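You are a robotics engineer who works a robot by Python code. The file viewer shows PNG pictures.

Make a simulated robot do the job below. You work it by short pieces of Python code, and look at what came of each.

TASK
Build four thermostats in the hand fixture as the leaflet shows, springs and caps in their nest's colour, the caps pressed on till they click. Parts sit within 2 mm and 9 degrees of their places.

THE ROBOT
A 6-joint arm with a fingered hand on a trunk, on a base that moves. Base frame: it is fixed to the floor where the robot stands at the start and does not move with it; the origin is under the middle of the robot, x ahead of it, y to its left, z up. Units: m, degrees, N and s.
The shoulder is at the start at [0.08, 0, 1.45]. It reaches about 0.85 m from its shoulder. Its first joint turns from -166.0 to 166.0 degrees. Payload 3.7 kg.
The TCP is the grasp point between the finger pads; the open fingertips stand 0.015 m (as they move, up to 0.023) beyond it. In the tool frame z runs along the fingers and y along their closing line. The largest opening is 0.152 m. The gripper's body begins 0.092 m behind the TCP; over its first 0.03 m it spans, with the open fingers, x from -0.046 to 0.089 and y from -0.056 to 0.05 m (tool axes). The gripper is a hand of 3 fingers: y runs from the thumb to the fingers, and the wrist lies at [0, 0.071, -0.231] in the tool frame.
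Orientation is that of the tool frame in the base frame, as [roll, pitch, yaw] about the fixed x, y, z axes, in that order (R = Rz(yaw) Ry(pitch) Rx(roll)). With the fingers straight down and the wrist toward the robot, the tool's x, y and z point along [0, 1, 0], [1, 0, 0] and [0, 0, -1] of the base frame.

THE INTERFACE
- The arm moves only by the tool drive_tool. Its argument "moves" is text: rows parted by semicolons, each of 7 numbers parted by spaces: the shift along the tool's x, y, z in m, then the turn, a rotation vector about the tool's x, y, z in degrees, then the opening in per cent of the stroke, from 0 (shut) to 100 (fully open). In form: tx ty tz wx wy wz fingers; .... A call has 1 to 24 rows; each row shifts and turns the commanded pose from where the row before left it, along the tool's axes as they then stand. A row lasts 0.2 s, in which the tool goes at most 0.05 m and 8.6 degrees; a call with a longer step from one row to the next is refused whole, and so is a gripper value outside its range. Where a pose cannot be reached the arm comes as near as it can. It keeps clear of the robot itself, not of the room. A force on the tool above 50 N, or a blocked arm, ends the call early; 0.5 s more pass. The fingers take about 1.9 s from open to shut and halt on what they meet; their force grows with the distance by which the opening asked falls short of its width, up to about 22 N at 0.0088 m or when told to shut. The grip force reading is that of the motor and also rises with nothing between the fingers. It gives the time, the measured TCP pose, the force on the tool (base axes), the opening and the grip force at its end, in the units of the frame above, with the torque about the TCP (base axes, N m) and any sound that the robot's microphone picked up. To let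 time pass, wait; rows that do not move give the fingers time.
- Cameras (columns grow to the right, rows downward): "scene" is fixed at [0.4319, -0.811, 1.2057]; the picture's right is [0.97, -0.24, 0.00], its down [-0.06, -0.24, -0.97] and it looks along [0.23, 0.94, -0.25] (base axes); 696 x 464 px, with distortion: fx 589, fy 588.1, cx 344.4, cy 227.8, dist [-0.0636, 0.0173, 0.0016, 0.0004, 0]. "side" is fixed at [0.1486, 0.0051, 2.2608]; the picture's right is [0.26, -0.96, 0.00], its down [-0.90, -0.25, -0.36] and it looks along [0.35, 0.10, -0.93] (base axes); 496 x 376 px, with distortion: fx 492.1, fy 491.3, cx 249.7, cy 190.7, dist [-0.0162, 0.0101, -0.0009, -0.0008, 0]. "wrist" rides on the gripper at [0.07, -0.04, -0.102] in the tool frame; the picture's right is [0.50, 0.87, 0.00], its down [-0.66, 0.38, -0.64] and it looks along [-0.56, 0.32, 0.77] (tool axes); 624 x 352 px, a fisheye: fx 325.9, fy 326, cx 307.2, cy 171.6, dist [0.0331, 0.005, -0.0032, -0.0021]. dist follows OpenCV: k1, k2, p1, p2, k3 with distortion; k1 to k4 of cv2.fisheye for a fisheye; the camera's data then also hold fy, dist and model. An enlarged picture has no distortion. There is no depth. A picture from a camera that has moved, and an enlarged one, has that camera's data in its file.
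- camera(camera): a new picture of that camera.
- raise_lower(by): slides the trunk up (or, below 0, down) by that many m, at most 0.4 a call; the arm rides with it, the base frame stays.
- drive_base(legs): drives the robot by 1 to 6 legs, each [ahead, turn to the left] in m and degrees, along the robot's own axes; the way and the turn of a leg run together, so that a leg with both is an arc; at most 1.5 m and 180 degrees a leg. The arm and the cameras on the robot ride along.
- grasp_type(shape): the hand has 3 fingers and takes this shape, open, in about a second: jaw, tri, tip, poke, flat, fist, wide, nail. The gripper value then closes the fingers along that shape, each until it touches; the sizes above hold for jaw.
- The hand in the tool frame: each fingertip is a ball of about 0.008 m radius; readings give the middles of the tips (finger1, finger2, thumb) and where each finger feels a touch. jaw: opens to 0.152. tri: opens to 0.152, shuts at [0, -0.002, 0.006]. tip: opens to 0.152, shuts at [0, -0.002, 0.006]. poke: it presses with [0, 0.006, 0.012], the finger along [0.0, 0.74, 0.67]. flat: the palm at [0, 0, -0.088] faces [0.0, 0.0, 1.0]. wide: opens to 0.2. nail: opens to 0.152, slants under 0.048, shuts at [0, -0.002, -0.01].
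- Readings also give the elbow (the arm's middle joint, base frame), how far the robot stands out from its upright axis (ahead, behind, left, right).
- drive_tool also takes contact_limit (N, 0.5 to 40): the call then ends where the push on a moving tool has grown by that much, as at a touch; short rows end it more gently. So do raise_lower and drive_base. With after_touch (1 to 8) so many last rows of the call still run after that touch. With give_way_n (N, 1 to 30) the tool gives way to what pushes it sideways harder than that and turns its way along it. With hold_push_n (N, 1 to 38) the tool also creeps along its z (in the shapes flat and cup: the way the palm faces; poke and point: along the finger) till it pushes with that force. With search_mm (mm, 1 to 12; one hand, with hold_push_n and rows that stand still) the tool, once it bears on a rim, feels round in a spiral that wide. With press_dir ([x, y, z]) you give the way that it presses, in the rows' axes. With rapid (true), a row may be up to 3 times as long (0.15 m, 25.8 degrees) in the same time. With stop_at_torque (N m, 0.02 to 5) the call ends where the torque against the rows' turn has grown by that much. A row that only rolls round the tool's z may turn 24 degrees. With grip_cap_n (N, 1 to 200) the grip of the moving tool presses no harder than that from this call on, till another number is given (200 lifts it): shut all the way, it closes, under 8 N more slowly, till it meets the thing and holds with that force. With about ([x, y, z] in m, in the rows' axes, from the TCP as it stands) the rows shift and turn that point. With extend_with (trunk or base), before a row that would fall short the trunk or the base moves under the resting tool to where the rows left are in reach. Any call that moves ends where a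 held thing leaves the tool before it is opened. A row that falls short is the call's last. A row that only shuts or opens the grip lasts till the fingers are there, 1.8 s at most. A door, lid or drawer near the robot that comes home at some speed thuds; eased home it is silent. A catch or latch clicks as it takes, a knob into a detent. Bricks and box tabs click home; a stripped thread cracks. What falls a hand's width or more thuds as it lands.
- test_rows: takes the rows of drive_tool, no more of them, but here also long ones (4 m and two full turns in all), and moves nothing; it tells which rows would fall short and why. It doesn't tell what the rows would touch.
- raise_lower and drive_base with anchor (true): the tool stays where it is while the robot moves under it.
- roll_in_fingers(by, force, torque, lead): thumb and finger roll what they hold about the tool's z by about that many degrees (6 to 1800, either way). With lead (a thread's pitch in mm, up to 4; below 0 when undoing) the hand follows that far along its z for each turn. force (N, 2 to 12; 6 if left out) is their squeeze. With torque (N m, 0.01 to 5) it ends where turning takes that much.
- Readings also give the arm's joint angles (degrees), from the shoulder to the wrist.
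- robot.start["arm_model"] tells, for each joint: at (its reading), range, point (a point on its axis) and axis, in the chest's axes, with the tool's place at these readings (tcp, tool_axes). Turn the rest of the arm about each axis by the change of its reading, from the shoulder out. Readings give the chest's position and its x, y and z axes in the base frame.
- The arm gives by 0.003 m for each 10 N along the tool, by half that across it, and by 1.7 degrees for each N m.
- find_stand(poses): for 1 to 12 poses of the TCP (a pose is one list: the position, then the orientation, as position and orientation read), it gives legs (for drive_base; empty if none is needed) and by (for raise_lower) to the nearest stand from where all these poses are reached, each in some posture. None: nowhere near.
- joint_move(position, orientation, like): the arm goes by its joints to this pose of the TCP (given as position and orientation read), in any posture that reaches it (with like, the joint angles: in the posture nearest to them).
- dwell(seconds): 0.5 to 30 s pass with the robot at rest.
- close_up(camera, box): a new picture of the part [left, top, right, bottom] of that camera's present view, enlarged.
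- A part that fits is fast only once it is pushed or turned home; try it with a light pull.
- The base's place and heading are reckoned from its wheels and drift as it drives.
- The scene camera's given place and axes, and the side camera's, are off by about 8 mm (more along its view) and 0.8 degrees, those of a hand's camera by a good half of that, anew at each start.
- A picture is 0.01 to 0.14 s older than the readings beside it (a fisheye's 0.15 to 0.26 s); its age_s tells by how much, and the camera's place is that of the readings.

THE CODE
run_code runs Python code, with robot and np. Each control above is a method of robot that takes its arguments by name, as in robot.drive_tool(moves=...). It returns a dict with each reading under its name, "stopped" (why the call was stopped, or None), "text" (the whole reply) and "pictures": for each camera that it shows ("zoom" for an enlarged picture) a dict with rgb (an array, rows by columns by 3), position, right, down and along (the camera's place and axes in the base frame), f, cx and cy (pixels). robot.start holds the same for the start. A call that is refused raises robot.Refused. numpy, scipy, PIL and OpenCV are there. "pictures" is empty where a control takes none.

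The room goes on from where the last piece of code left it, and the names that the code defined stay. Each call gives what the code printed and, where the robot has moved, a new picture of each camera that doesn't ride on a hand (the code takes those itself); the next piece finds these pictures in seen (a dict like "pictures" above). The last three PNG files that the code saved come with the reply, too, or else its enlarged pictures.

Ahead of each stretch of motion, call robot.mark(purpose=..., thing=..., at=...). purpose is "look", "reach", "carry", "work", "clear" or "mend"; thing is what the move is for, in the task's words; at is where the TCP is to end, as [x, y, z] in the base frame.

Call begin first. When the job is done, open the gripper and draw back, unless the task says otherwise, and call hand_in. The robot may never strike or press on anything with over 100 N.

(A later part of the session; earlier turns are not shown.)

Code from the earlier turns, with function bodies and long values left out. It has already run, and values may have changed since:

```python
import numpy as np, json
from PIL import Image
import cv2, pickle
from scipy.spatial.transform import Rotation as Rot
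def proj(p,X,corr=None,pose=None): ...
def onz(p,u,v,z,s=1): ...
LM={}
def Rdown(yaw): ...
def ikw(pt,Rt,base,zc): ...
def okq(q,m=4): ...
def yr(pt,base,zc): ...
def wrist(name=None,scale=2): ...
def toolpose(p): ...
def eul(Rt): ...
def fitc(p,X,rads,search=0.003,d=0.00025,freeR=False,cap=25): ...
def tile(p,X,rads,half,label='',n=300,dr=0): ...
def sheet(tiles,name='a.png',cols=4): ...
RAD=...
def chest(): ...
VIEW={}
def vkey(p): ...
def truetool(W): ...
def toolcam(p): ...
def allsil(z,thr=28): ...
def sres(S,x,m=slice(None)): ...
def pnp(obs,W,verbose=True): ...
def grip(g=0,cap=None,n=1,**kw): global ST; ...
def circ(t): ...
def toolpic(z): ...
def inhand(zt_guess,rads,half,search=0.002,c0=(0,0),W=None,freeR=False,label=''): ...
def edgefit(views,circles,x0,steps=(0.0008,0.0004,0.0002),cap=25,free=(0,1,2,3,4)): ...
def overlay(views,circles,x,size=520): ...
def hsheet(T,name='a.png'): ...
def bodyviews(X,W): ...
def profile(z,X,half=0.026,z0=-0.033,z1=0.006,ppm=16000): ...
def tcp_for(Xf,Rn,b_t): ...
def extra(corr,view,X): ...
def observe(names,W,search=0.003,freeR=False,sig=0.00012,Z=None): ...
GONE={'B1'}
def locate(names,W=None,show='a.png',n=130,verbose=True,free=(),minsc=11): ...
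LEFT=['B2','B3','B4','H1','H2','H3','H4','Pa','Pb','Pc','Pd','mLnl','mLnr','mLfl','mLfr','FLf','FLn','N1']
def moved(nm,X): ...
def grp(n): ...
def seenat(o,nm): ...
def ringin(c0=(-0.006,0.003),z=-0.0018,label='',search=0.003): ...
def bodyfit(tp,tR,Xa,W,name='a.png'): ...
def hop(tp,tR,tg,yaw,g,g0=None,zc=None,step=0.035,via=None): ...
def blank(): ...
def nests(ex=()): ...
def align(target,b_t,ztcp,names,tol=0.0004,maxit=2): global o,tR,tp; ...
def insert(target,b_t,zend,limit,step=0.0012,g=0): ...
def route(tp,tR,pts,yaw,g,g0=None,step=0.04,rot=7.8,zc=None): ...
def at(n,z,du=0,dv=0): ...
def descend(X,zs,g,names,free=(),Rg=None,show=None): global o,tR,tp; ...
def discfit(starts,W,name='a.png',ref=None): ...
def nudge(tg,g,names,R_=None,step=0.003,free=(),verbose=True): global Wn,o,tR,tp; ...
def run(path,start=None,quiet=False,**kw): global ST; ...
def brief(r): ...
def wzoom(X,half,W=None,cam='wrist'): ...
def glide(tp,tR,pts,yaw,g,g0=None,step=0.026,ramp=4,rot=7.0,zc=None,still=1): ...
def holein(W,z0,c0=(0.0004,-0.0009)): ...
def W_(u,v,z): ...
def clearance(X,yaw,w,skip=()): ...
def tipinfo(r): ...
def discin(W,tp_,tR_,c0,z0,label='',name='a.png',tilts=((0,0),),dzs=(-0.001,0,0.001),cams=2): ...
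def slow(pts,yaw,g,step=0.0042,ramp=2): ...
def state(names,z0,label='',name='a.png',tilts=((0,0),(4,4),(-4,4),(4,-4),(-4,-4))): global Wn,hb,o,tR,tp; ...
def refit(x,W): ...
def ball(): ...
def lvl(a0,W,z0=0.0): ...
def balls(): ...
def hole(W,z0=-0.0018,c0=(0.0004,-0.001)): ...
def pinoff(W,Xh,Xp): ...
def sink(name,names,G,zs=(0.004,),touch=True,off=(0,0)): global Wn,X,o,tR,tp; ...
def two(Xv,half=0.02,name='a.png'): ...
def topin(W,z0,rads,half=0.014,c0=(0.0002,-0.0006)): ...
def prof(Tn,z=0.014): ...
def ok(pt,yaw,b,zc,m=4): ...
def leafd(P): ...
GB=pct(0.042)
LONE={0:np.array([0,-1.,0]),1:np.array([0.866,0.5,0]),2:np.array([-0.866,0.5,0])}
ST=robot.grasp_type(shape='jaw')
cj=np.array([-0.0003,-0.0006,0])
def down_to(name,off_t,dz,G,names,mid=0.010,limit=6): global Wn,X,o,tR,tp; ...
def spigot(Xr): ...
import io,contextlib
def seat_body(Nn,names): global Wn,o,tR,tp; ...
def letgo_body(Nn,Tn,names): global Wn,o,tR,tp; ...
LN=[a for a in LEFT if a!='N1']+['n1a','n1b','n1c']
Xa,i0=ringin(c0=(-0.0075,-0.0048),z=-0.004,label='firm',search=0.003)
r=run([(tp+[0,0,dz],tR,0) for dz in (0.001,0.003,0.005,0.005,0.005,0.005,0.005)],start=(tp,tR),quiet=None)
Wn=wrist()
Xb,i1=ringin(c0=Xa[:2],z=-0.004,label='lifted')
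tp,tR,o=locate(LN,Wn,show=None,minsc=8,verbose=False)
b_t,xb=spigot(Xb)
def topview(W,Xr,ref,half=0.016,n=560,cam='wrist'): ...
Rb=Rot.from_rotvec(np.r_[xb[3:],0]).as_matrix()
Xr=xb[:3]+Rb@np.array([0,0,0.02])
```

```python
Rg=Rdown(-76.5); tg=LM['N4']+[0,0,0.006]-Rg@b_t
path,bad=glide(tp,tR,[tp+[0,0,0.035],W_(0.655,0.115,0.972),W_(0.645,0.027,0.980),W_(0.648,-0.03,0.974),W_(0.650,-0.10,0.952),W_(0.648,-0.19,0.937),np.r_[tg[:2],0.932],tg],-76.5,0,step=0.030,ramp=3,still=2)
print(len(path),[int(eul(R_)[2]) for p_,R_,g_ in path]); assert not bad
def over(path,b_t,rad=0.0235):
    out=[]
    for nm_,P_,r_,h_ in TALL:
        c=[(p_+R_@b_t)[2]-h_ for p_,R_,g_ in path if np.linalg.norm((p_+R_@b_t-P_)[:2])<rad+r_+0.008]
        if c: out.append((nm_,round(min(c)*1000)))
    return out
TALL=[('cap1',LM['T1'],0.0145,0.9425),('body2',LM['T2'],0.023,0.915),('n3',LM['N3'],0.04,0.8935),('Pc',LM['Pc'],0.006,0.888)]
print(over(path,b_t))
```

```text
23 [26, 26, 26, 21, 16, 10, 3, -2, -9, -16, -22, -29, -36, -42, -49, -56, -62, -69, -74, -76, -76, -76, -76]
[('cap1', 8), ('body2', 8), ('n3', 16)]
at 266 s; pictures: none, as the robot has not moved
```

```python
r=run(path,start=(tp,tR),quiet=None); tipinfo(r); Wn=wrist(); NN=nests(('N1','N2','N4'))+['mRfl','D3','S1']; tp,tR,o=locate(NN,Wn,show=None,minsc=8)
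Xb,i1=ringin(c0=Xb[:2],z=-0.004,label='at nest'); b_t,xb=spigot(Xb); print(b_t*1000,'spigot-nest',(tp+tR@b_t-LM['N4'])*1000)
Rb=Rot.from_rotvec(np.r_[xb[3:],0]).as_matrix(); hsheet([topview(Wn,xb[:3]+Rb@np.array([0,0,0.02]),110.5)],'b.png')
```

```text
centre [-3.4 -0.4] R 13.3 z [6.2 6.1 5.4] | in 5.7 below -0.1 z 6.1 | in 5.4 below 0.0 z 6.1 | in 3.1 below 0.6 z 6.0 w 10.9 F 3.9 None
tool [ 0.6888 -0.0228  0.9234] [179.87   0.21 -76.28] vs reading [-0.7  2.5  0.7] resid {'N3': (0.1, -0.0), 'n1a': (0.2, 0.0), 'n1b': (-0.1, 0.1), 'n2a': (0.0, 0.1), 'n2b': (-0.1, 0.0), 'n3b': (0.0, 0.1), 'n3c': (0.1, -0.0), 'n4b': (-0.0, -0.0), 'FLn': (-0.0, 0.0), 'FRn': (0.0, -0.0), 'mLnr': (-0.0, -0.0), 'H4': (0.0, -0.4)}
at nest in tool mm [-7.38 -4.67 -4.  ] score 39.9 dr 0.00
[ 0.6908 -0.014   0.9072] [0.8 2.5] 84.7
[ 0.6908 -0.014   0.9072] [0.9 2.5] 84.8
[ 0.6908 -0.014   0.9072] [0.9 2.5] 84.7
[-8.2059 -3.7424 24.8122] spigot-nest [-0.7033  2.4808  5.1007]
at 271 s; pictures: scene, side, a.png, b.png
```

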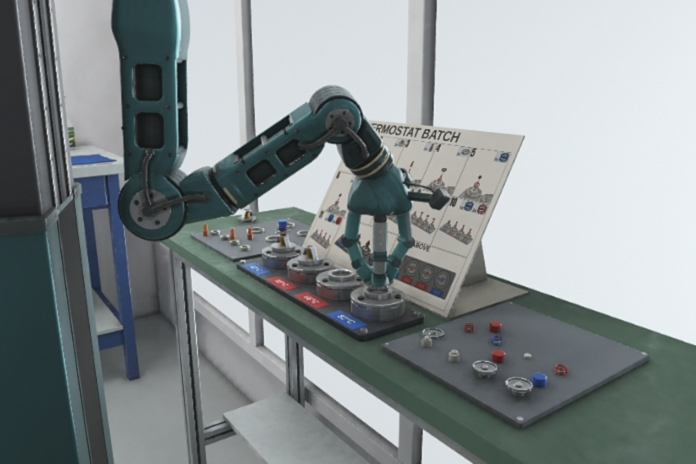

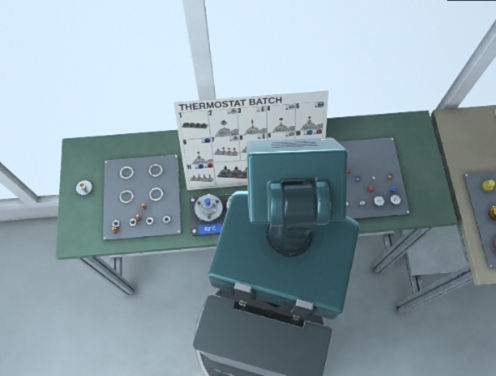

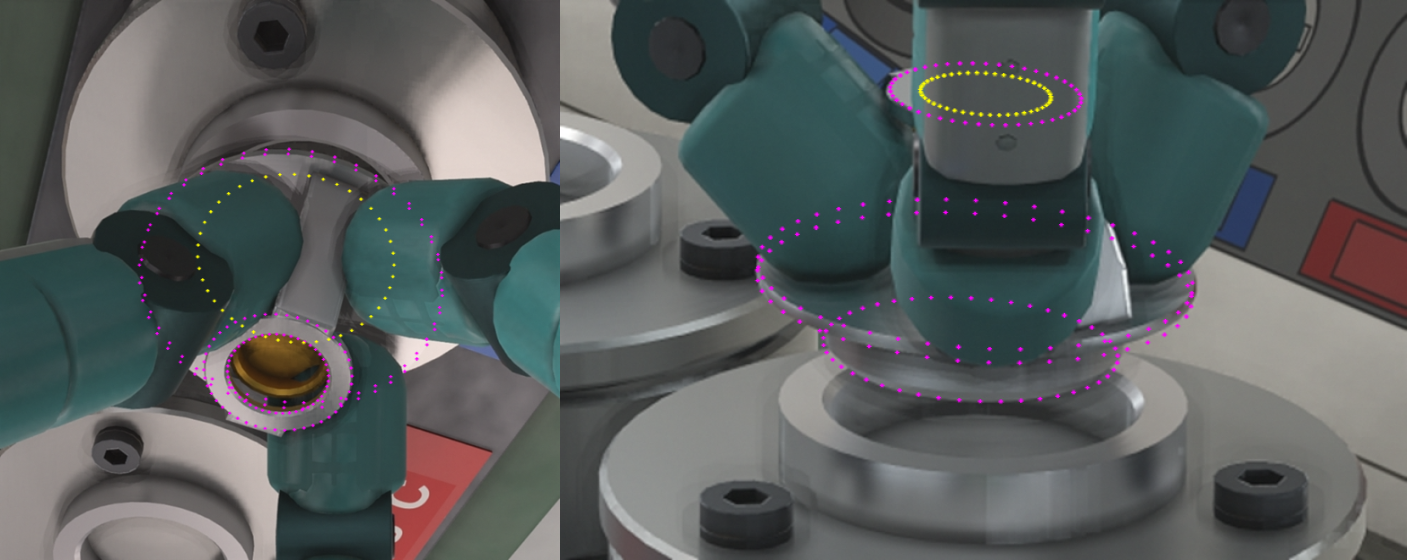

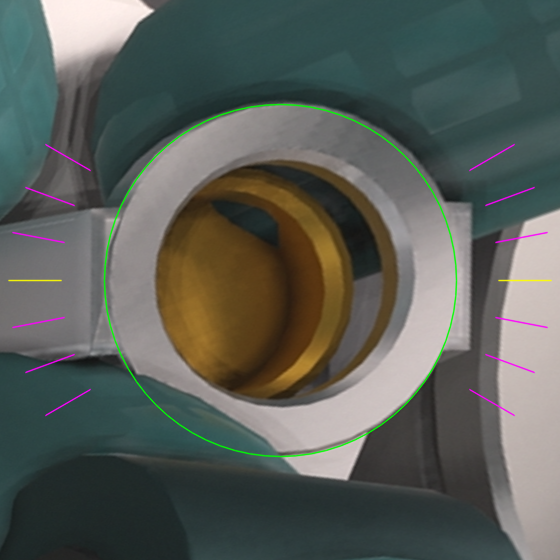

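```python
robot.mark(purpose='work',thing='thermostat body: seat in nest 4',at=list(np.r_[tp[:2]+[0.0007,-0.0025],LM['N4'][2]+0.0177]))
r=seat_body('N4',NN); Xb,i1=ringin(c0=Xb[:2],z=-0.004,label='seated'); xb=bodyfit(tp,tR,Xb,Wn)[0]; print((xb[:3]-LM['N4'])*1000)
```

```text
spigot-nest [-0.1316 -0.5889  2.2505]
t: 274.4 | contact_force: [0.6, -0.2, 2.8] | grip_width: 0.0122 | grip_force: 6.4 | fingertips: [[0.0086, 0.0056, 0.0048], [-0.0141, 0.0084, 0.0057], [0.0, -0.0129, 0.0068]] | touch: [[0.0079, -0.0005, 0.0054], [-0.012, 0.0036, 0.0063], [-0.0014, -0.0123, 0.0085]]
tcp over nest 17.752009730076736
seated in tool mm [-7.45 -4.46 -4.  ] score 39.3 dr 0.00
[ 0.6915 -0.0161  0.8952] [0.8 2.1] 73.8
[ 0.6915 -0.016   0.8953] [1.2 2.3] 73.4
[ 0.6925 -0.0168  0.8958] [ 0.1 -0. ] 70.2
[0.4215 0.1931 1.7253]
at 274 s; pictures: scene, side, a.png
```

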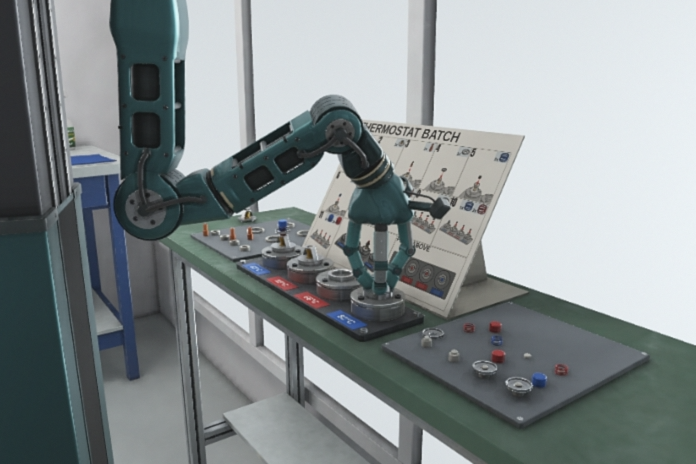

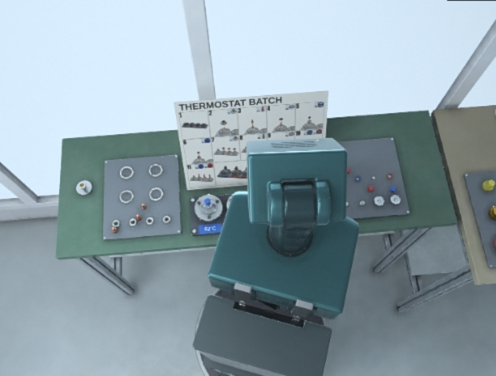

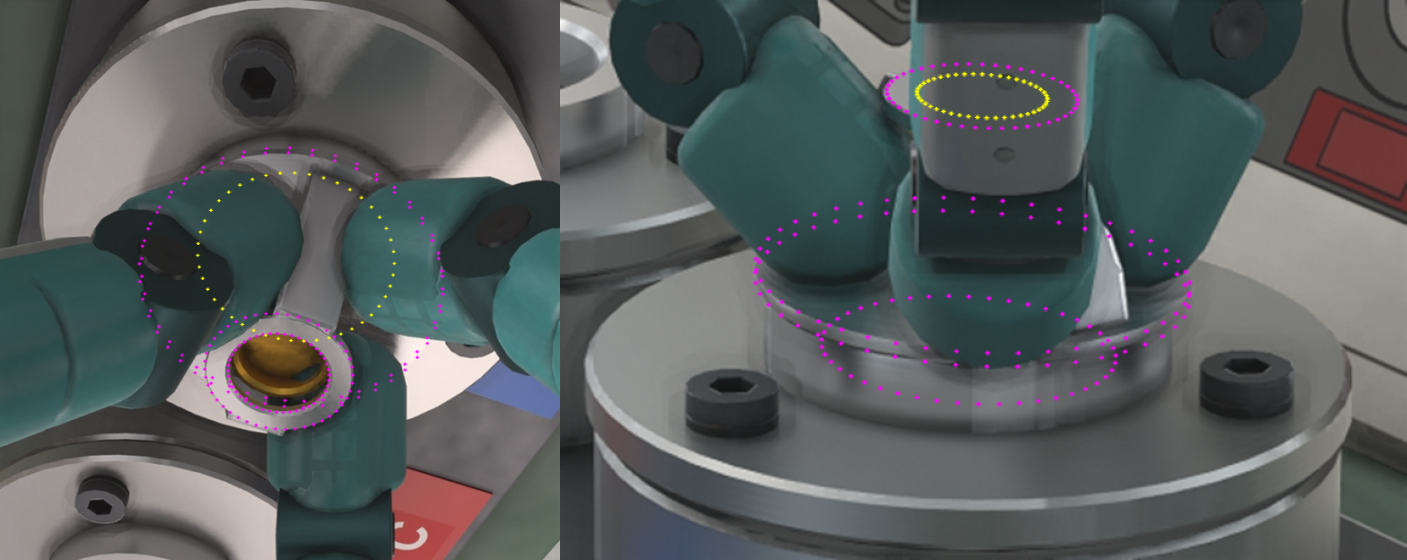

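```python
robot.mark(purpose='clear',thing='thermostat body (nest 4)',at=list(tp+[0,0,0.03]))
letgo_body('N4','T4',NN)
hsheet([topview(Wn,seenat(o,'T4'),110.5)],'c.png'); Image.fromarray(prof('T4',0.0)).save('a.png')
def mg(pt,yaw,b,zc):
    q=ikw(np.asarray(pt,float),Rdown(yaw),b,zc)
    if q is None: return None
    return max([m for m in (0,2,4,6,8,12,16) if okq(q,m)] or [-1]), np.round(q).astype(int).tolist()
for h in (50,55,60):
    b=[0.3386,0,h]
    for zc_ in (1.22,1.25,1.28): print(h,zc_,mg(LM['Bx']+[0.004,-0.003,-0.002],50.3,b,zc_),mg(LM['Bx']+[0,0,0.03],50.3,b,zc_))
    for zc_ in (1.40,1.43,1.46): print('   ',zc_,'N3',mg(LM['N3']+[0,0,0.017],-69.5,b,zc_),mg(LM['N3']+[0,0,0.05],-69.5,b,zc_),'N2 hi',yr(LM['N2']+[0,0,0.06],b,zc_),'N3 hi',yr(LM['N3']+[0,0,0.06],b,zc_),'Pa',yr(LM['Pa'],b,zc_))
print(ok(np.r_[tp[:2],0.972],eul(tR)[2],*chest()))
```

```text
T4 [ 0.4301 -0.2865  0.    ]
50 1.22 (16, [-17, 62, 0, 39, 38, -88, 110]) (16, [-17, 64, 0, 43, 38, -92, 113])
50 1.25 (16, [-17, 62, 0, 33, 38, -83, 106]) (16, [-17, 62, 0, 39, 38, -88, 110])
50 1.28 (16, [-17, 65, 0, 20, 40, -75, 99]) (16, [-17, 62, 0, 32, 38, -83, 106])
    1.4 N3 (12, [54, -14, 0, 130, 16, -78, 158]) (8, [54, -12, 0, 135, 15, -86, 160]) N2 hi (-55, -5) N3 hi (-75, -25) Pa (5, 95)
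    1.43 N3 (16, [54, -16, 0, 124, 16, -72, 156]) (12, [54, -14, 0, 130, 16, -79, 158]) N2 hi (-55, 5) N3 hi (-75, -15) Pa (5, 110)
    1.46 N3 (16, [54, -16, 0, 118, 17, -65, 154]) (16, [54, -15, 0, 124, 16, -72, 156]) N2 hi (-55, 10) N3 hi (-75, -10) Pa (0, 135)
55 1.22 (16, [-11, 61, 0, 41, 38, -89, 110]) (16, [-12, 63, 0, 44, 38, -93, 113])
55 1.25 (16, [-11, 61, 0, 35, 38, -85, 106]) (16, [-12, 62, 0, 40, 38, -89, 110])
55 1.28 (16, [-11, 63, 0, 24, 39, -78, 100]) (16, [-12, 61, 0, 34, 38, -84, 106])
    1.4 N3 (12, [60, -13, 0, 129, 16, -79, 157]) (12, [60, -11, 0, 134, 16, -87, 159]) N2 hi (-55, -5) N3 hi (-75, -25) Pa (5, 95)
    1.43 N3 (16, [60, -14, 0, 123, 17, -72, 155]) (12, [60, -13, 0, 129, 16, -80, 157]) N2 hi (-55, 0) N3 hi (-75, -15) Pa (0, 110)
    1.46 N3 (16, [60, -15, 0, 117, 18, -66, 153]) (16, [60, -14, 0, 124, 17, -73, 155]) N2 hi (-55, 10) N3 hi (-75, -10) Pa (0, 140)
60 1.22 (16, [-5, 61, 0, 42, 38, -90, 110]) (16, [-6, 63, 0, 45, 38, -94, 113])
60 1.25 (16, [-5, 60, 0, 36, 38, -85, 106]) (16, [-6, 61, 0, 41, 38, -90, 110])
60 1.28 (16, [-5, 62, 0, 26, 39, -79, 100]) (16, [-6, 61, 0, 35, 38, -85, 106])
    1.4 N3 (12, [66, -12, 0, 128, 17, -79, 156]) (12, [66, -10, 0, 133, 17, -87, 158]) N2 hi (-55, -10) N3 hi (-75, -25) Pa (0, 90)
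    1.43 N3 (16, [66, -13, 0, 122, 17, -73, 154]) (12, [66, -12, 0, 128, 17, -80, 156]) N2 hi (-55, 0) N3 hi (-75, -20) Pa (0, 105)
    1.46 N3 (16, [66, -14, 0, 116, 18, -66, 152]) (16, [66, -13, 0, 123, 17, -73, 154]) N2 hi (-60, 10) N3 hi (-80, -10) Pa (0, 145)
True
at 276 s; pictures: scene, side, b.png, c.png, a.png
```

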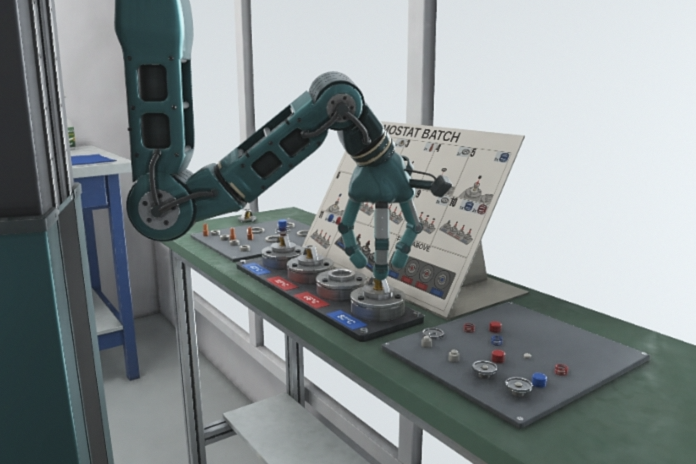

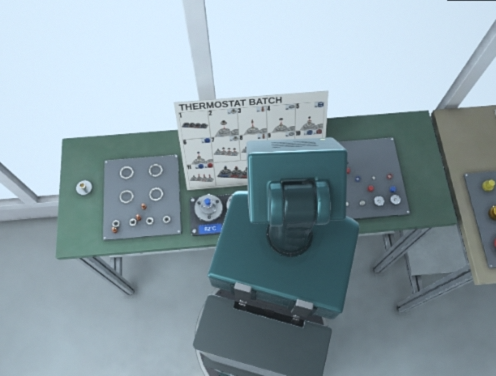

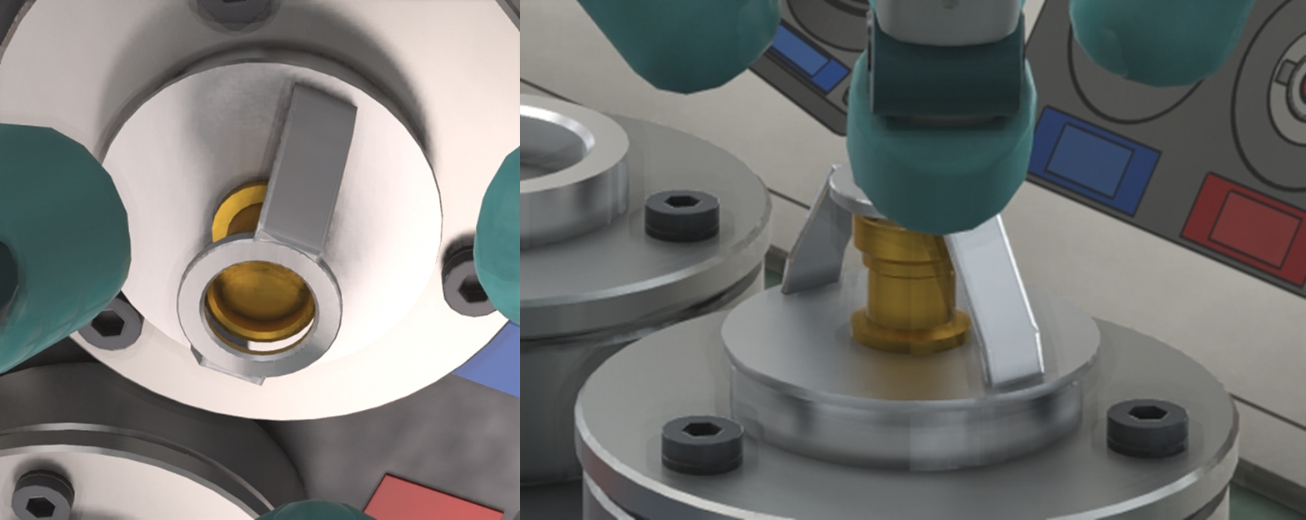

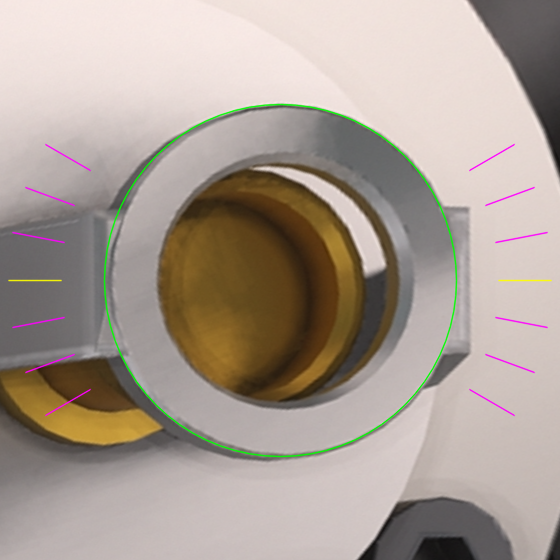

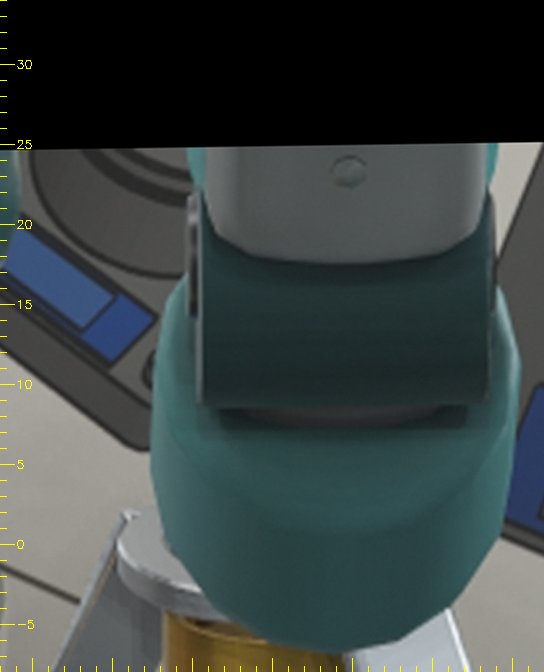

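```python
LM['T4']=seenat(o,'T4'); LM['T2']=LM['T2']+[0.0002,-0.00025,0]
OFF=np.zeros(3)
def locate(names,W=None,show='a.png',n=130,verbose=True,free=(),minsc=11,search=0.005):
    W=W or wrist(); k=vkey(W); p0,R0_=toolpose(W)
    VIEW[k]=np.r_[(np.array(ST['position'])-p0)*0.6+OFF,0,0,0]
    names=[a for a in dict.fromkeys(names) if a not in GONE]; big=[a for a in names if a[0] not in 'Pm' and a not in free]
    o=observe(big,W,search=search); pnp([v[:5] for v in o.values() if v[6]>minsc],W,False)
    o=observe(names,W,search=0.0012,Z=o); good={a:v for a,v in o.items() if v[6]>minsc}
    tp,tR=pnp([v[:5] for a,v in good.items() if a not in free],W,False); T=[]; txt={}
    for a,v in o.items():
        X=onz(v[0],v[2],v[3],LM[a][2]); txt[a]=tuple(np.round((X-LM[a])[:2]*1000,1).tolist()); rads=RAD[a[0]]; r0=rads[0][0] if isinstance(rads[0],tuple) else rads[0]
        if show: T.append(tile(v[0],X,rads,r0+0.004,a+('' if a in good else ' x'),n))
    if show and T: sheet(T,show,10)
    if verbose: print('tool',tp,eul(tR).round(2),'vs reading',((tp-ST['position'])*1000).round(1),'resid',{a:b for a,b in txt.items() if a in good})
    return tp,tR,good
robot.mark(purpose='reach',thing='thermostat body (on the bench, for nest 3)',at=list(LM['Bx']))
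r=run([(np.r_[tp[:2],z_],tR,GB) for z_ in (0.955,0.967,0.974)],start=(tp,tR),quiet=None)
ST=robot.drive_base(legs=[[0,60]]); print(ST['text'])
Wn=wrist(); Image.fromarray(Wn['rgb']).save('w.png'); LN=[a for a in LEFT if a!='N1']+['n1a','n1b','n1c','n2a','n2b','n2c']
tp,tR,o=locate(LN,Wn,show='c.png',minsc=8,search=0.008)
```

```text
t: 280.3
position: [0.5362, 0.2928, 0.9735]
orientation: [-179.9, 0.1, -15.9]
contact_force: [0.6, 0.0, 0.3]
wrist_torque: [-0.03, 0.03, 0.02]
grip_width: 0.0436
grip_force: 0.0
shape: jaw
fingertips: [[0.0244, 0.015, 0.0058], [-0.0258, 0.0146, 0.0061], [-0.0007, -0.0296, 0.0057]]
joint angles: [12.7, -5.4, 0.0, 141.8, 17.0, -99.1, 161.8]
elbow: [0.3799, 0.0754, 1.0392]
trunk travel left (down, up): [-0.742, 0.098]
robot x, y, heading: [0.337, 0.0015, 60.2]
stands out: [0.431, 0.268, 0.304, 0.304]
chest position: [0.3368, 0.0016, 1.3811]
chest axes: [[0.4962, 0.8682, 0.0], [-0.8682, 0.4962, 0.0001], [0.0001, -0.0001, 1.0]]
tool [0.5391 0.2928 0.9741] [-179.98    0.05  -16.49] vs reading [2.9 0.  0.6] resid {'H1': (-0.0, -0.2), 'H2': (0.2, -0.1), 'H3': (-0.0, -0.1), 'H4': (-0.0, -0.0), 'Pa': (0.1, 0.1), 'Pb': (-0.1, 0.0), 'Pc': (-0.1, 0.2), 'mLnl': (0.0, 0.0), 'mLnr': (-0.0, 0.0), 'FLn': (-0.0, -0.0), 'n1a': (0.1, 0.0), 'n2a': (-0.0, -0.0)}
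at 280 s; pictures: scene, side, w.png, c.png
```

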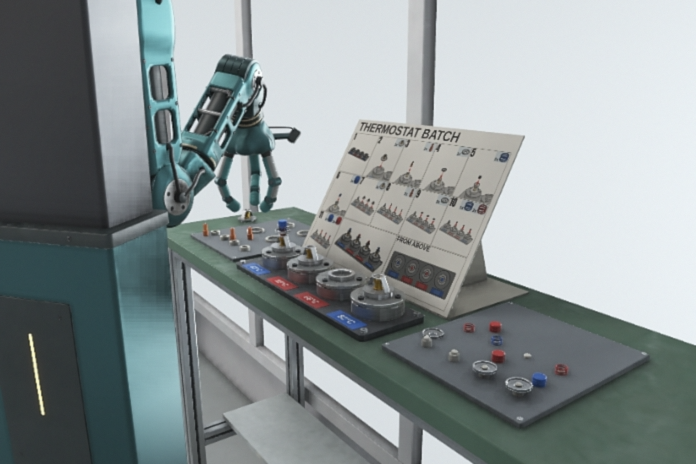

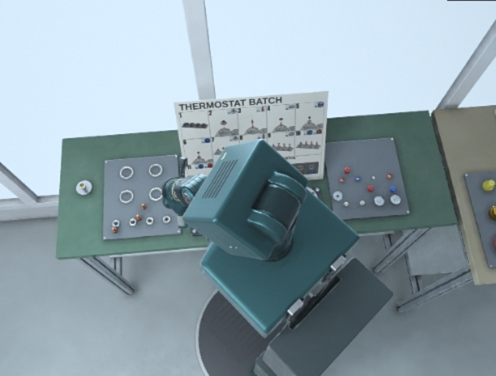

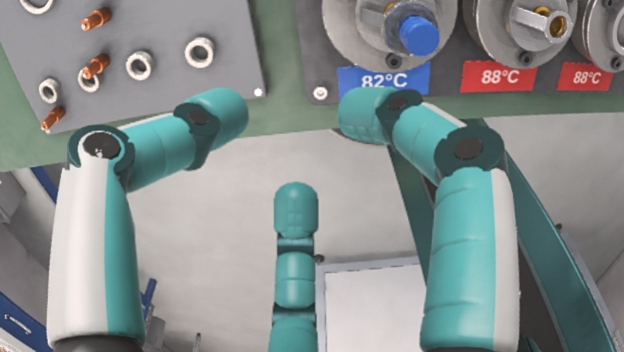

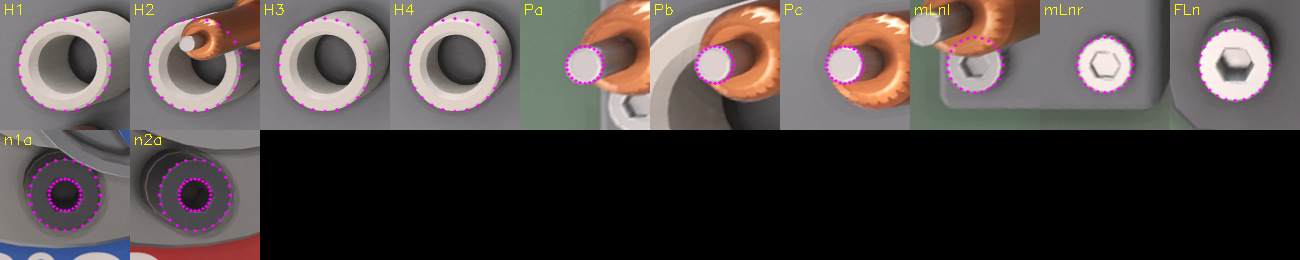

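```python
DH=np.radians(-0.6); _loc=locate
def locate(*a,**k):
    global OFF
    d=np.array(ST['position'][:2])-ST['robot x, y, heading'][:2]; OFF=np.array([-DH*d[1],DH*d[0]+0.001,0]); return _loc(*a,**k)
lone=LONE[0]; Rg=Rdown(50.3); X=LM['Bx']; off=0.0042*lone+cj; tg=X-Rg@off+[0,0,0.032]; DZ=0.115
path,bad=glide(tp,tR,[tg+[0,0,DZ]],50.3,GB,step=0.04,ramp=2,still=1); print(len(path)); assert not bad
r=run(path,start=(tp,tR),quiet=None); print(r['position'],r['chest position'])
ST=robot.raise_lower(by=-DZ); print(ST['position'],ST['chest position'],ST['stopped'])
Wn=wrist(); Image.fromarray(Wn['rgb']).save('w.png'); tp,tR,o=locate(LN+['Bx'],Wn,show='c.png',minsc=8,free=('Bx',),search=0.007); print((tp-tg)*1000); two(X-[0,0,0.008],0.035)
```

```text
14
[0.5609, 0.6404, 1.027] [0.3366, 0.0016, 1.3811]
[0.5613, 0.6412, 0.9118] [0.3372, 0.0005, 1.2652] None
tool [0.5664 0.6386 0.9127] [179.79  -0.13  50.29] vs reading [ 5.1 -2.6  0.9] resid {'H1': (-0.1, -0.1), 'H2': (-0.0, 0.1), 'Pa': (0.0, -0.1), 'Pc': (-0.2, -0.2), 'mLnl': (0.2, -0.1), 'mLfl': (-0.0, 0.1), 'FLf': (-0.0, 0.1), 'Bx': (-0.6, 0.4)}
[ 1.5092 -1.7527  2.0266]
at 285 s; pictures: scene, side, w.png, c.png, a.png
```

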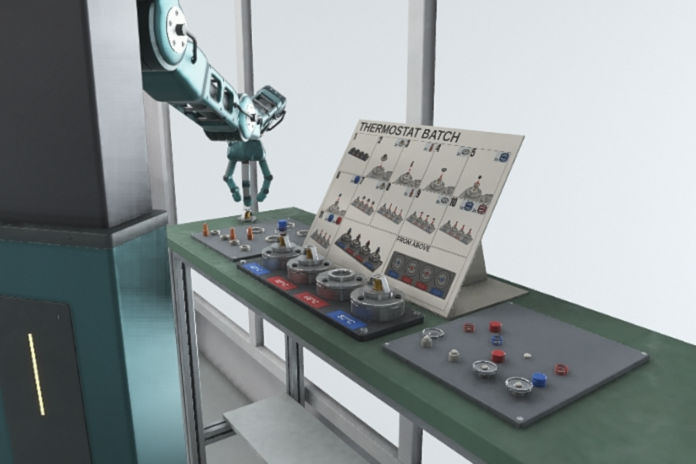

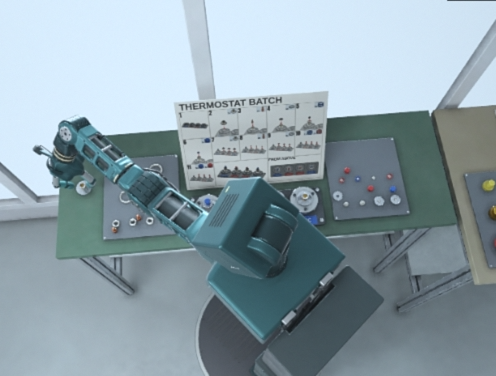

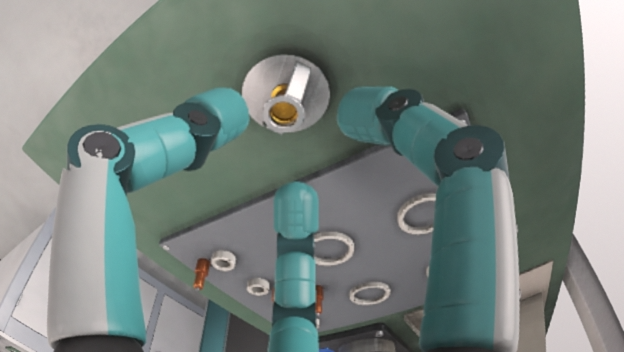

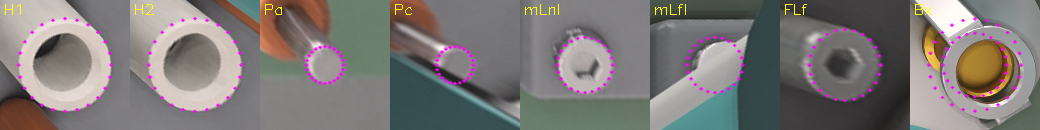

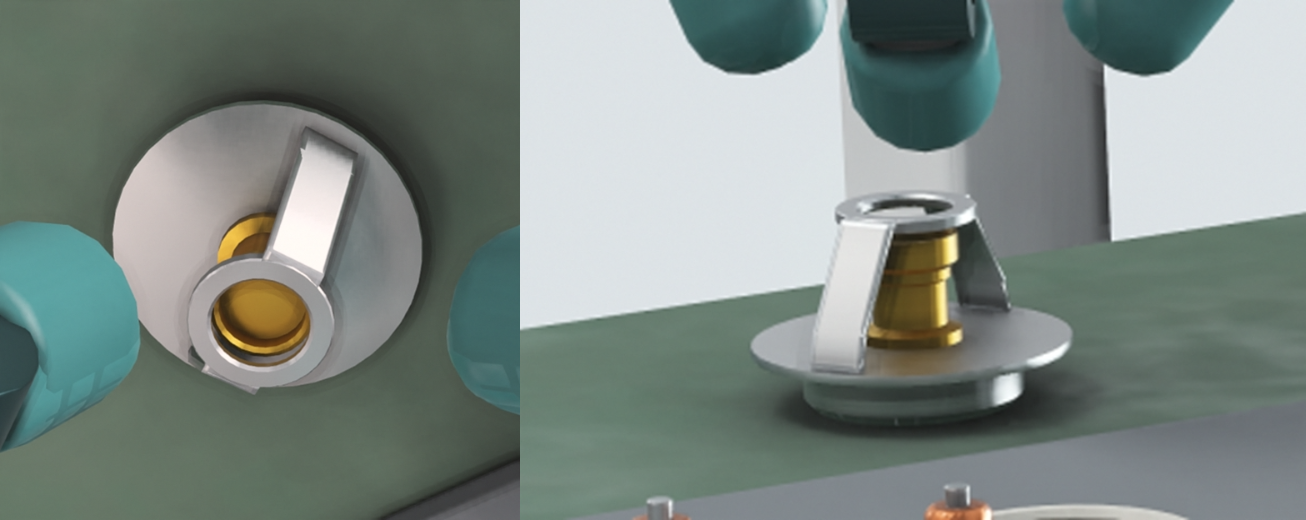

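```python
g0=tR.T@(LM['Bx']-tp); Xa,i0=ringin(c0=g0[:2],z=g0[2],label='free',search=0.005)
xb=bodyfit(tp,tR,Xa,Wn)[0]; Xr=xb[:3]+[0,0,0.02]; print((Xr-LM['Bx'])*1000); hsheet([topview(Wn,Xr,eul(tR)[2])],'b.png')
```

```text
free in tool mm [-2.98 -6.07 34.  ] score 45.6 dr 0.00
[0.5601 0.6404 0.8594] [-0.3 -0.1] 125.9
[0.5601 0.6404 0.8594] [-0.3 -0.1] 125.9
[0.5601 0.6404 0.8594] [-0.3 -0.1] 125.8
[-0.8945 -2.7217  0.718 ]
at 285 s; pictures: a.png, b.png
```

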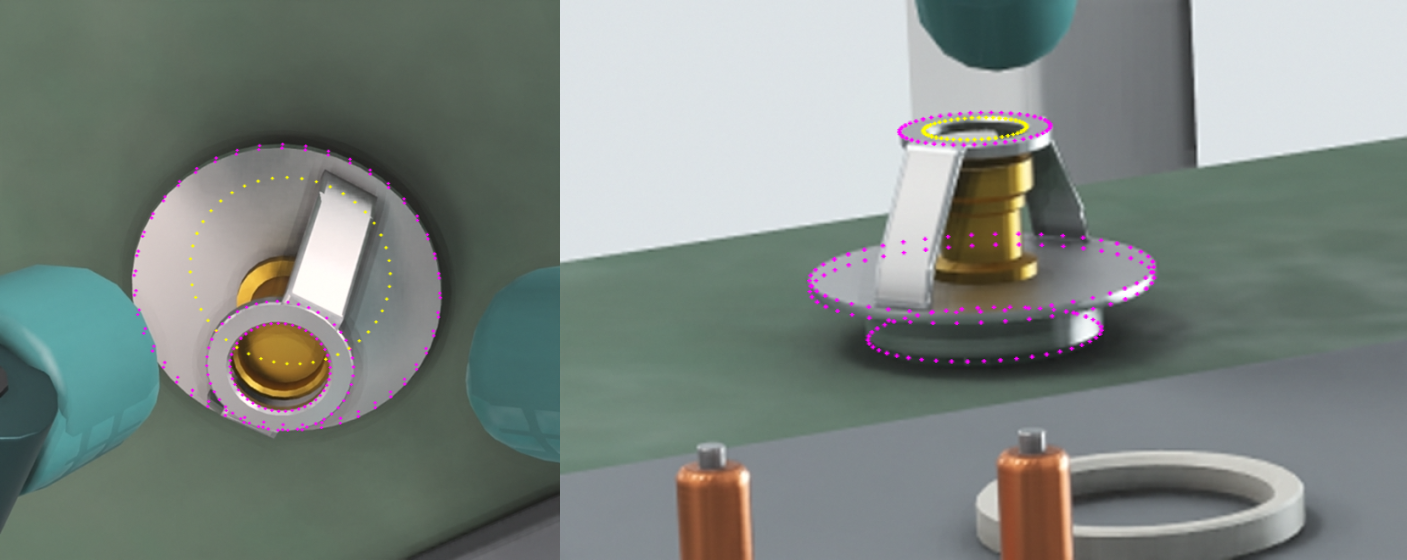

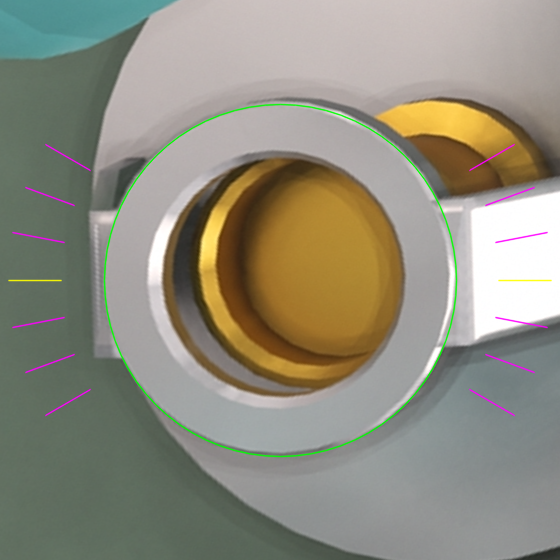

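```python
LM['Bx']=Xr.copy(); LX=[a for a in LN if a not in ('mLfl',)]+['Bx']; o.pop('Bx',None); X=Xr.copy()
r=down_to('Bx',off,-0.0017,GB,LX); tipinfo(r)
g0=tR.T@(X-tp); Xa,i0=ringin(c0=g0[:2],z=g0[2],label='free',search=0.003); xb=bodyfit(tp,tR,Xa,Wn)[0]; print('ring in tool',tR.T@(xb[:3]+[0,0,0.02]-tp)*1000)
```

```text
part in tool [-0.3 -6.2  8.3] wanted [-0.3 -4.8  0. ] [0.0, -0.5, 0.4] True
part in tool [ 0.8 -3.6 -2.2] wanted [-0.3 -4.8  0. ] [-0.2, -0.3, 0.1] True
centre [-0.6 -0.3] R 29.3 z [5.8 6.1 5.7] w 43.6 F 0.1 None
free in tool mm [ 0.76 -3.53 -2.22] score 44.8 dr 0.00
[0.5594 0.6417 0.8595] [-0.8 -0.5] 92.0
[0.5593 0.6417 0.8595] [-0.8 -0.5] 91.8
[0.5593 0.6417 0.8595] [-0.8 -0.5] 92.0
ring in tool [ 0.7375 -3.3528 -2.3155]
at 288 s; pictures: scene, side, a.png
```

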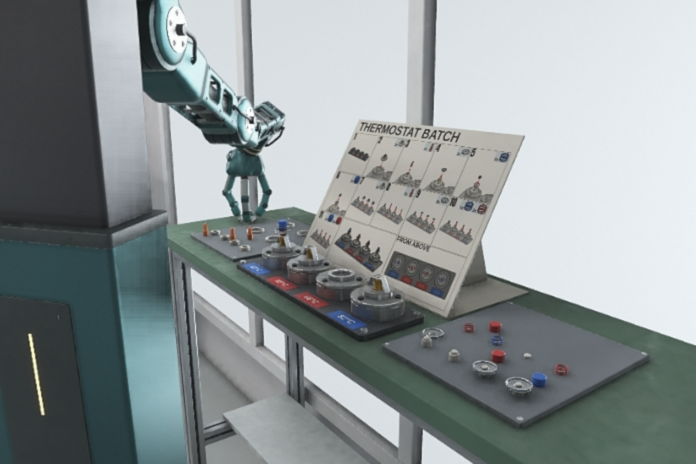

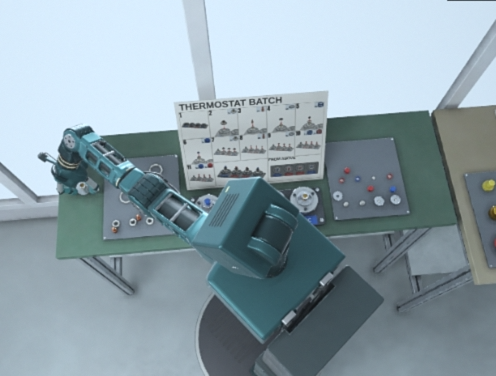

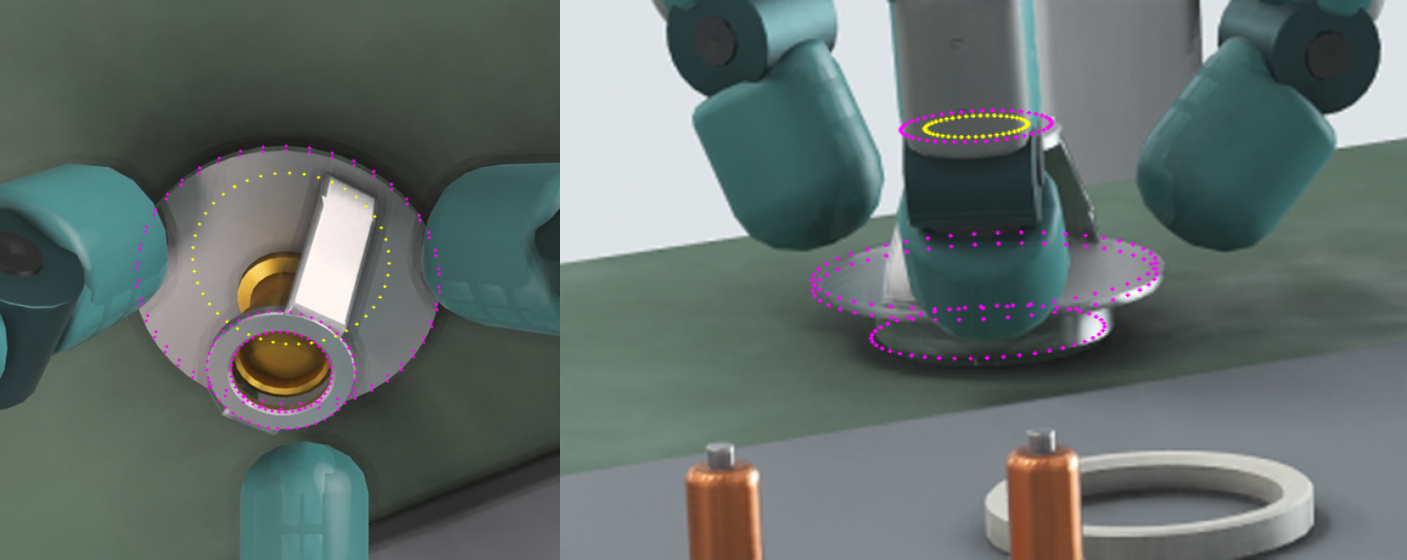

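```python
robot.mark(purpose='work',thing='thermostat body (for nest 3): grip',at=list(tp))
r=grip(0,4,n=3); r=grip(0,6,n=2); tipinfo(r); Wn=wrist(); GONE.add('Bx')
best=None
for c0 in ((0,-0.005),(0.005,-0.005),(-0.005,-0.005)):
    with contextlib.redirect_stdout(io.StringIO()): Xa_,sc_=None,None
    tp_,tR_=truetool(Wn); z=wzoom(tp_+tR_@np.r_[c0,-0.004],0.02,Wn); Xf,sc,dr=fitc(toolcam(z),np.r_[c0,-0.004],[0.01,0.0069],search=0.004); print(Xf*1000,sc)
    if best is None or sc>best[1]: best=(Xf,sc)
Xa=best[0]; tp,tR,o=locate(LX,Wn,show=None,minsc=8,verbose=False); b_t,xb=spigot(Xa); print(b_t*1000)
Rb=Rot.from_rotvec(np.r_[xb[3:],0]).as_matrix(); hsheet([topview(Wn,xb[:3]+Rb@np.array([0,0,0.02]),eul(tR)[2])],'b.png')
```

```text
t: 290.2 | contact_force: [0.3, -0.4, 0.8] | mean force: [-0.05, -0.24, 0.1] | grip_width: 0.0164 | grip_force: 3.1 | fingertips: [[0.0049, 0.0025, 0.0048], [-0.0144, 0.0076, 0.0052], [0.0006, -0.0171, 0.0056]] | touch: [[0.0022, 0.001, 0.0051], [-0.0133, 0.0007, 0.0033], [-0.0014, -0.0134, 0.0047]]
t: 290.8 | contact_force: [0.4, -1.1, -0.1] | mean force: [0.02, 0.22, 0.03] | grip_width: 0.0142 | grip_force: 3.8 | fingertips: [[0.0049, 0.0025, 0.0048], [-0.0122, 0.0089, 0.0045], [0.0001, -0.017, 0.0065]] | touch: [[0.0023, 0.0004, 0.0056], [-0.0114, 0.0014, 0.0024], [-0.001, -0.0132, 0.0051]]
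centre [-7.6 -4.8] R 14.4 z [4.8 4.5 6.5] | in 3.3 below 0.8 z 5.6 | in 7.5 below -2.1 z 2.4 | in 4.0 below -1.4 z 5.1 w 14.2 F 3.8 None
[-2.6737 -7.0764 -4.    ] 28.253895
[ 1.328  -7.2647 -4.    ] 21.507935
[-6.2378 -6.1533 -4.    ] 42.533966
[0.5547 0.6369 0.8606] [-1.  -2.6] 100.4
[0.5548 0.6369 0.8606] [-1.  -2.7] 100.4
[0.5547 0.6368 0.8606] [-1.1 -2.6] 100.4
[-5.7932 -5.0845 24.5796]
at 291 s; pictures: scene, side, a.png, b.png
```

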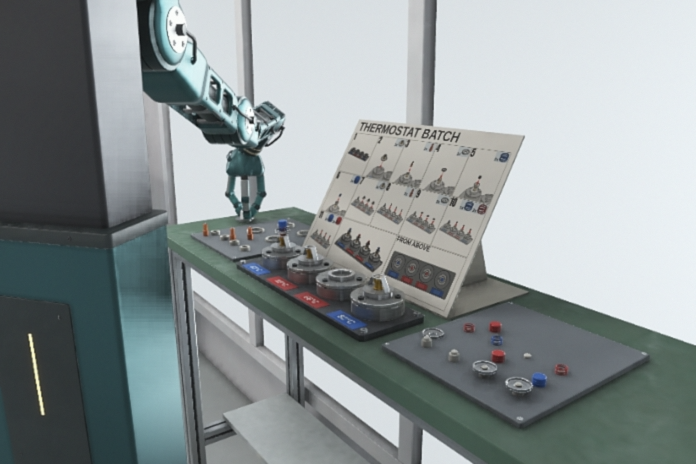

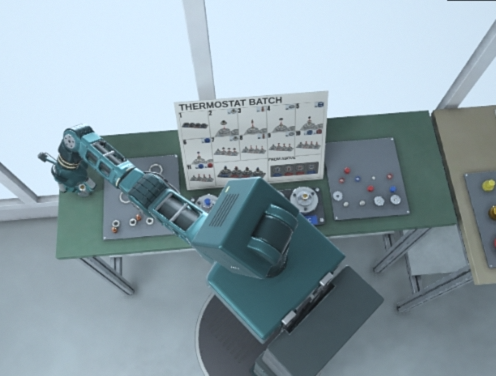

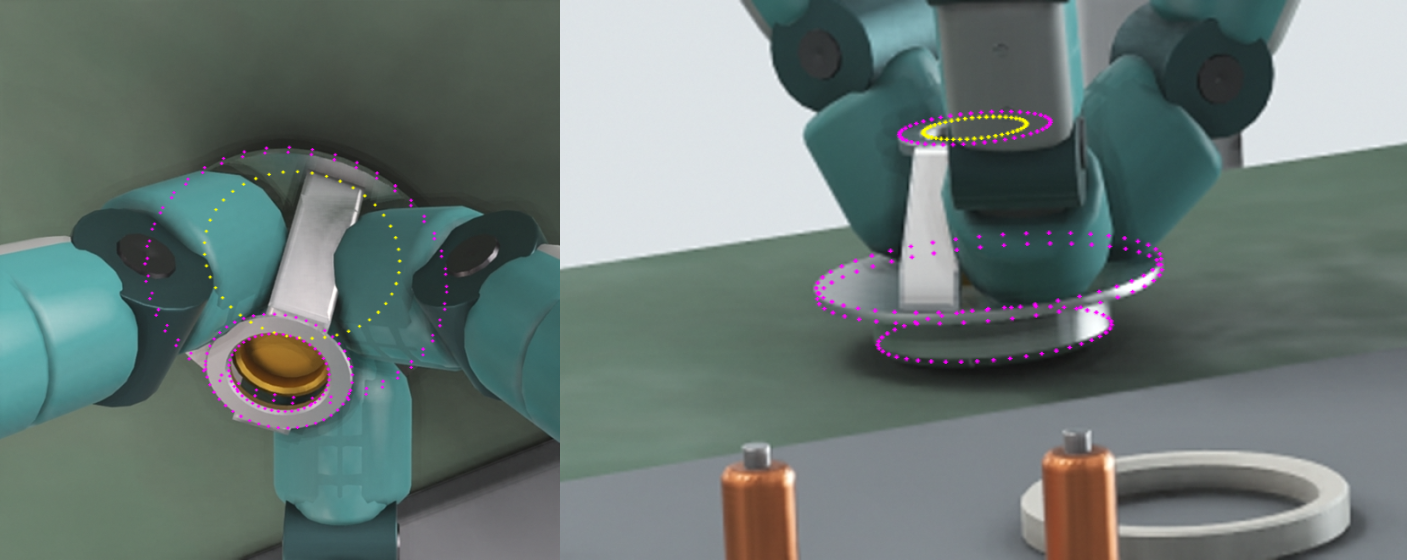

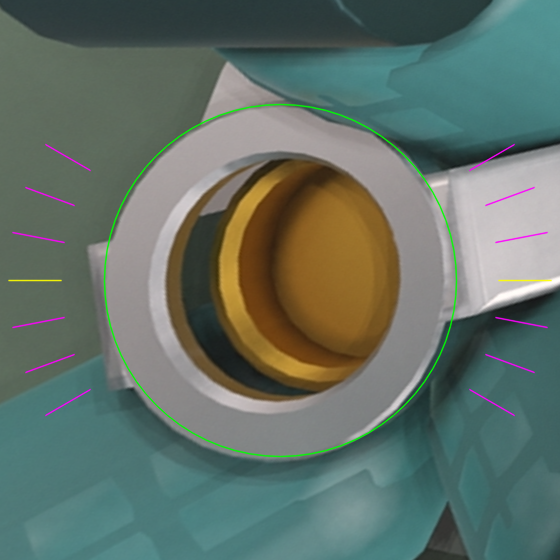

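```python
robot.mark(purpose='carry',thing='thermostat body (for nest 3)',at=list(LM['N3']+[0,0,0.018]))
Xa,i0=ringin(c0=Xa[:2],z=-0.004,label='firm')
r=run([(tp+[0,0,dz],tR,0) for dz in (0.001,0.003,0.005,0.006,0.006,0.006,0.006)],start=(tp,tR),quiet=None); tipinfo(r); Wn=wrist()
Xb,i1=ringin(c0=Xa[:2],z=-0.004,label='lifted'); hsheet([cv2.resize(i0,(460,460)),cv2.resize(i1,(460,460))],'c.png')
tp,tR,o=locate(LX,Wn,show=None,minsc=8,verbose=False); b_t,xb=spigot(Xb); print(b_t*1000,np.degrees(xb[3:]))
Rb=Rot.from_rotvec(np.r_[xb[3:],0]).as_matrix(); hsheet([topview(Wn,xb[:3]+Rb@np.array([0,0,0.02]),eul(tR)[2])],'b.png')
b=chest()[0]
for zc_ in (1.44,1.46,1.47): print(zc_,[(y,mg(LM['N3']+[0.004,0.005,0.017],y,b,zc_)) for y in (-76,-78,-80)],mg(LM['N3']+[0.004,0.005,0.04],-79,b,zc_))
```

```text
firm in tool mm [-6.22 -6.18 -4.  ] score 42.0 dr 0.00
centre [-7.1 -4.9] R 14.1 z [4.8 3.4 6.5] | in 3.4 below 0.8 z 5.6 | in 7.5 below -1.6 z 1.8 | in 4.2 below -1.2 z 5.3 w 14.6 F 4.2 None
lifted in tool mm [-6.61 -5.92 -4.  ] score 41.4 dr 0.00
[0.5557 0.6373 0.8669] [-2.5 -1.5] 97.6
[0.5557 0.6384 0.8674] [-0.5 -0.7] 94.5
[0.5557 0.6377 0.8671] [-1.5 -1.4] 93.6
[-6.7648 -5.0821 24.3386] [-2.5307 -1.4517]
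1.44 [(-76, (8, [63, -13, 0, 120, 12, -68, 163])), (-78, (6, [62, -13, 0, 120, 10, -68, 165])), (-80, (2, [62, -13, 0, 120, 8, -67, 168]))] (4, [62, -13, 0, 124, 9, -73, 168])
1.46 [(-76, (8, [63, -14, 0, 116, 12, -64, 162])), (-78, (6, [62, -14, 0, 116, 10, -63, 164])), (-80, (4, [62, -14, 0, 116, 8, -63, 167]))] (4, [62, -13, 0, 121, 9, -68, 167])
1.47 [(-76, (8, [63, -14, 0, 114, 12, -62, 161])), (-78, (6, [62, -14, 0, 114, 10, -61, 164])), (-80, (4, [62, -14, 0, 114, 8, -61, 167]))] (4, [62, -14, 0, 119, 9, -66, 166])
at 292 s; pictures: scene, side, c.png, a.png, b.png
```

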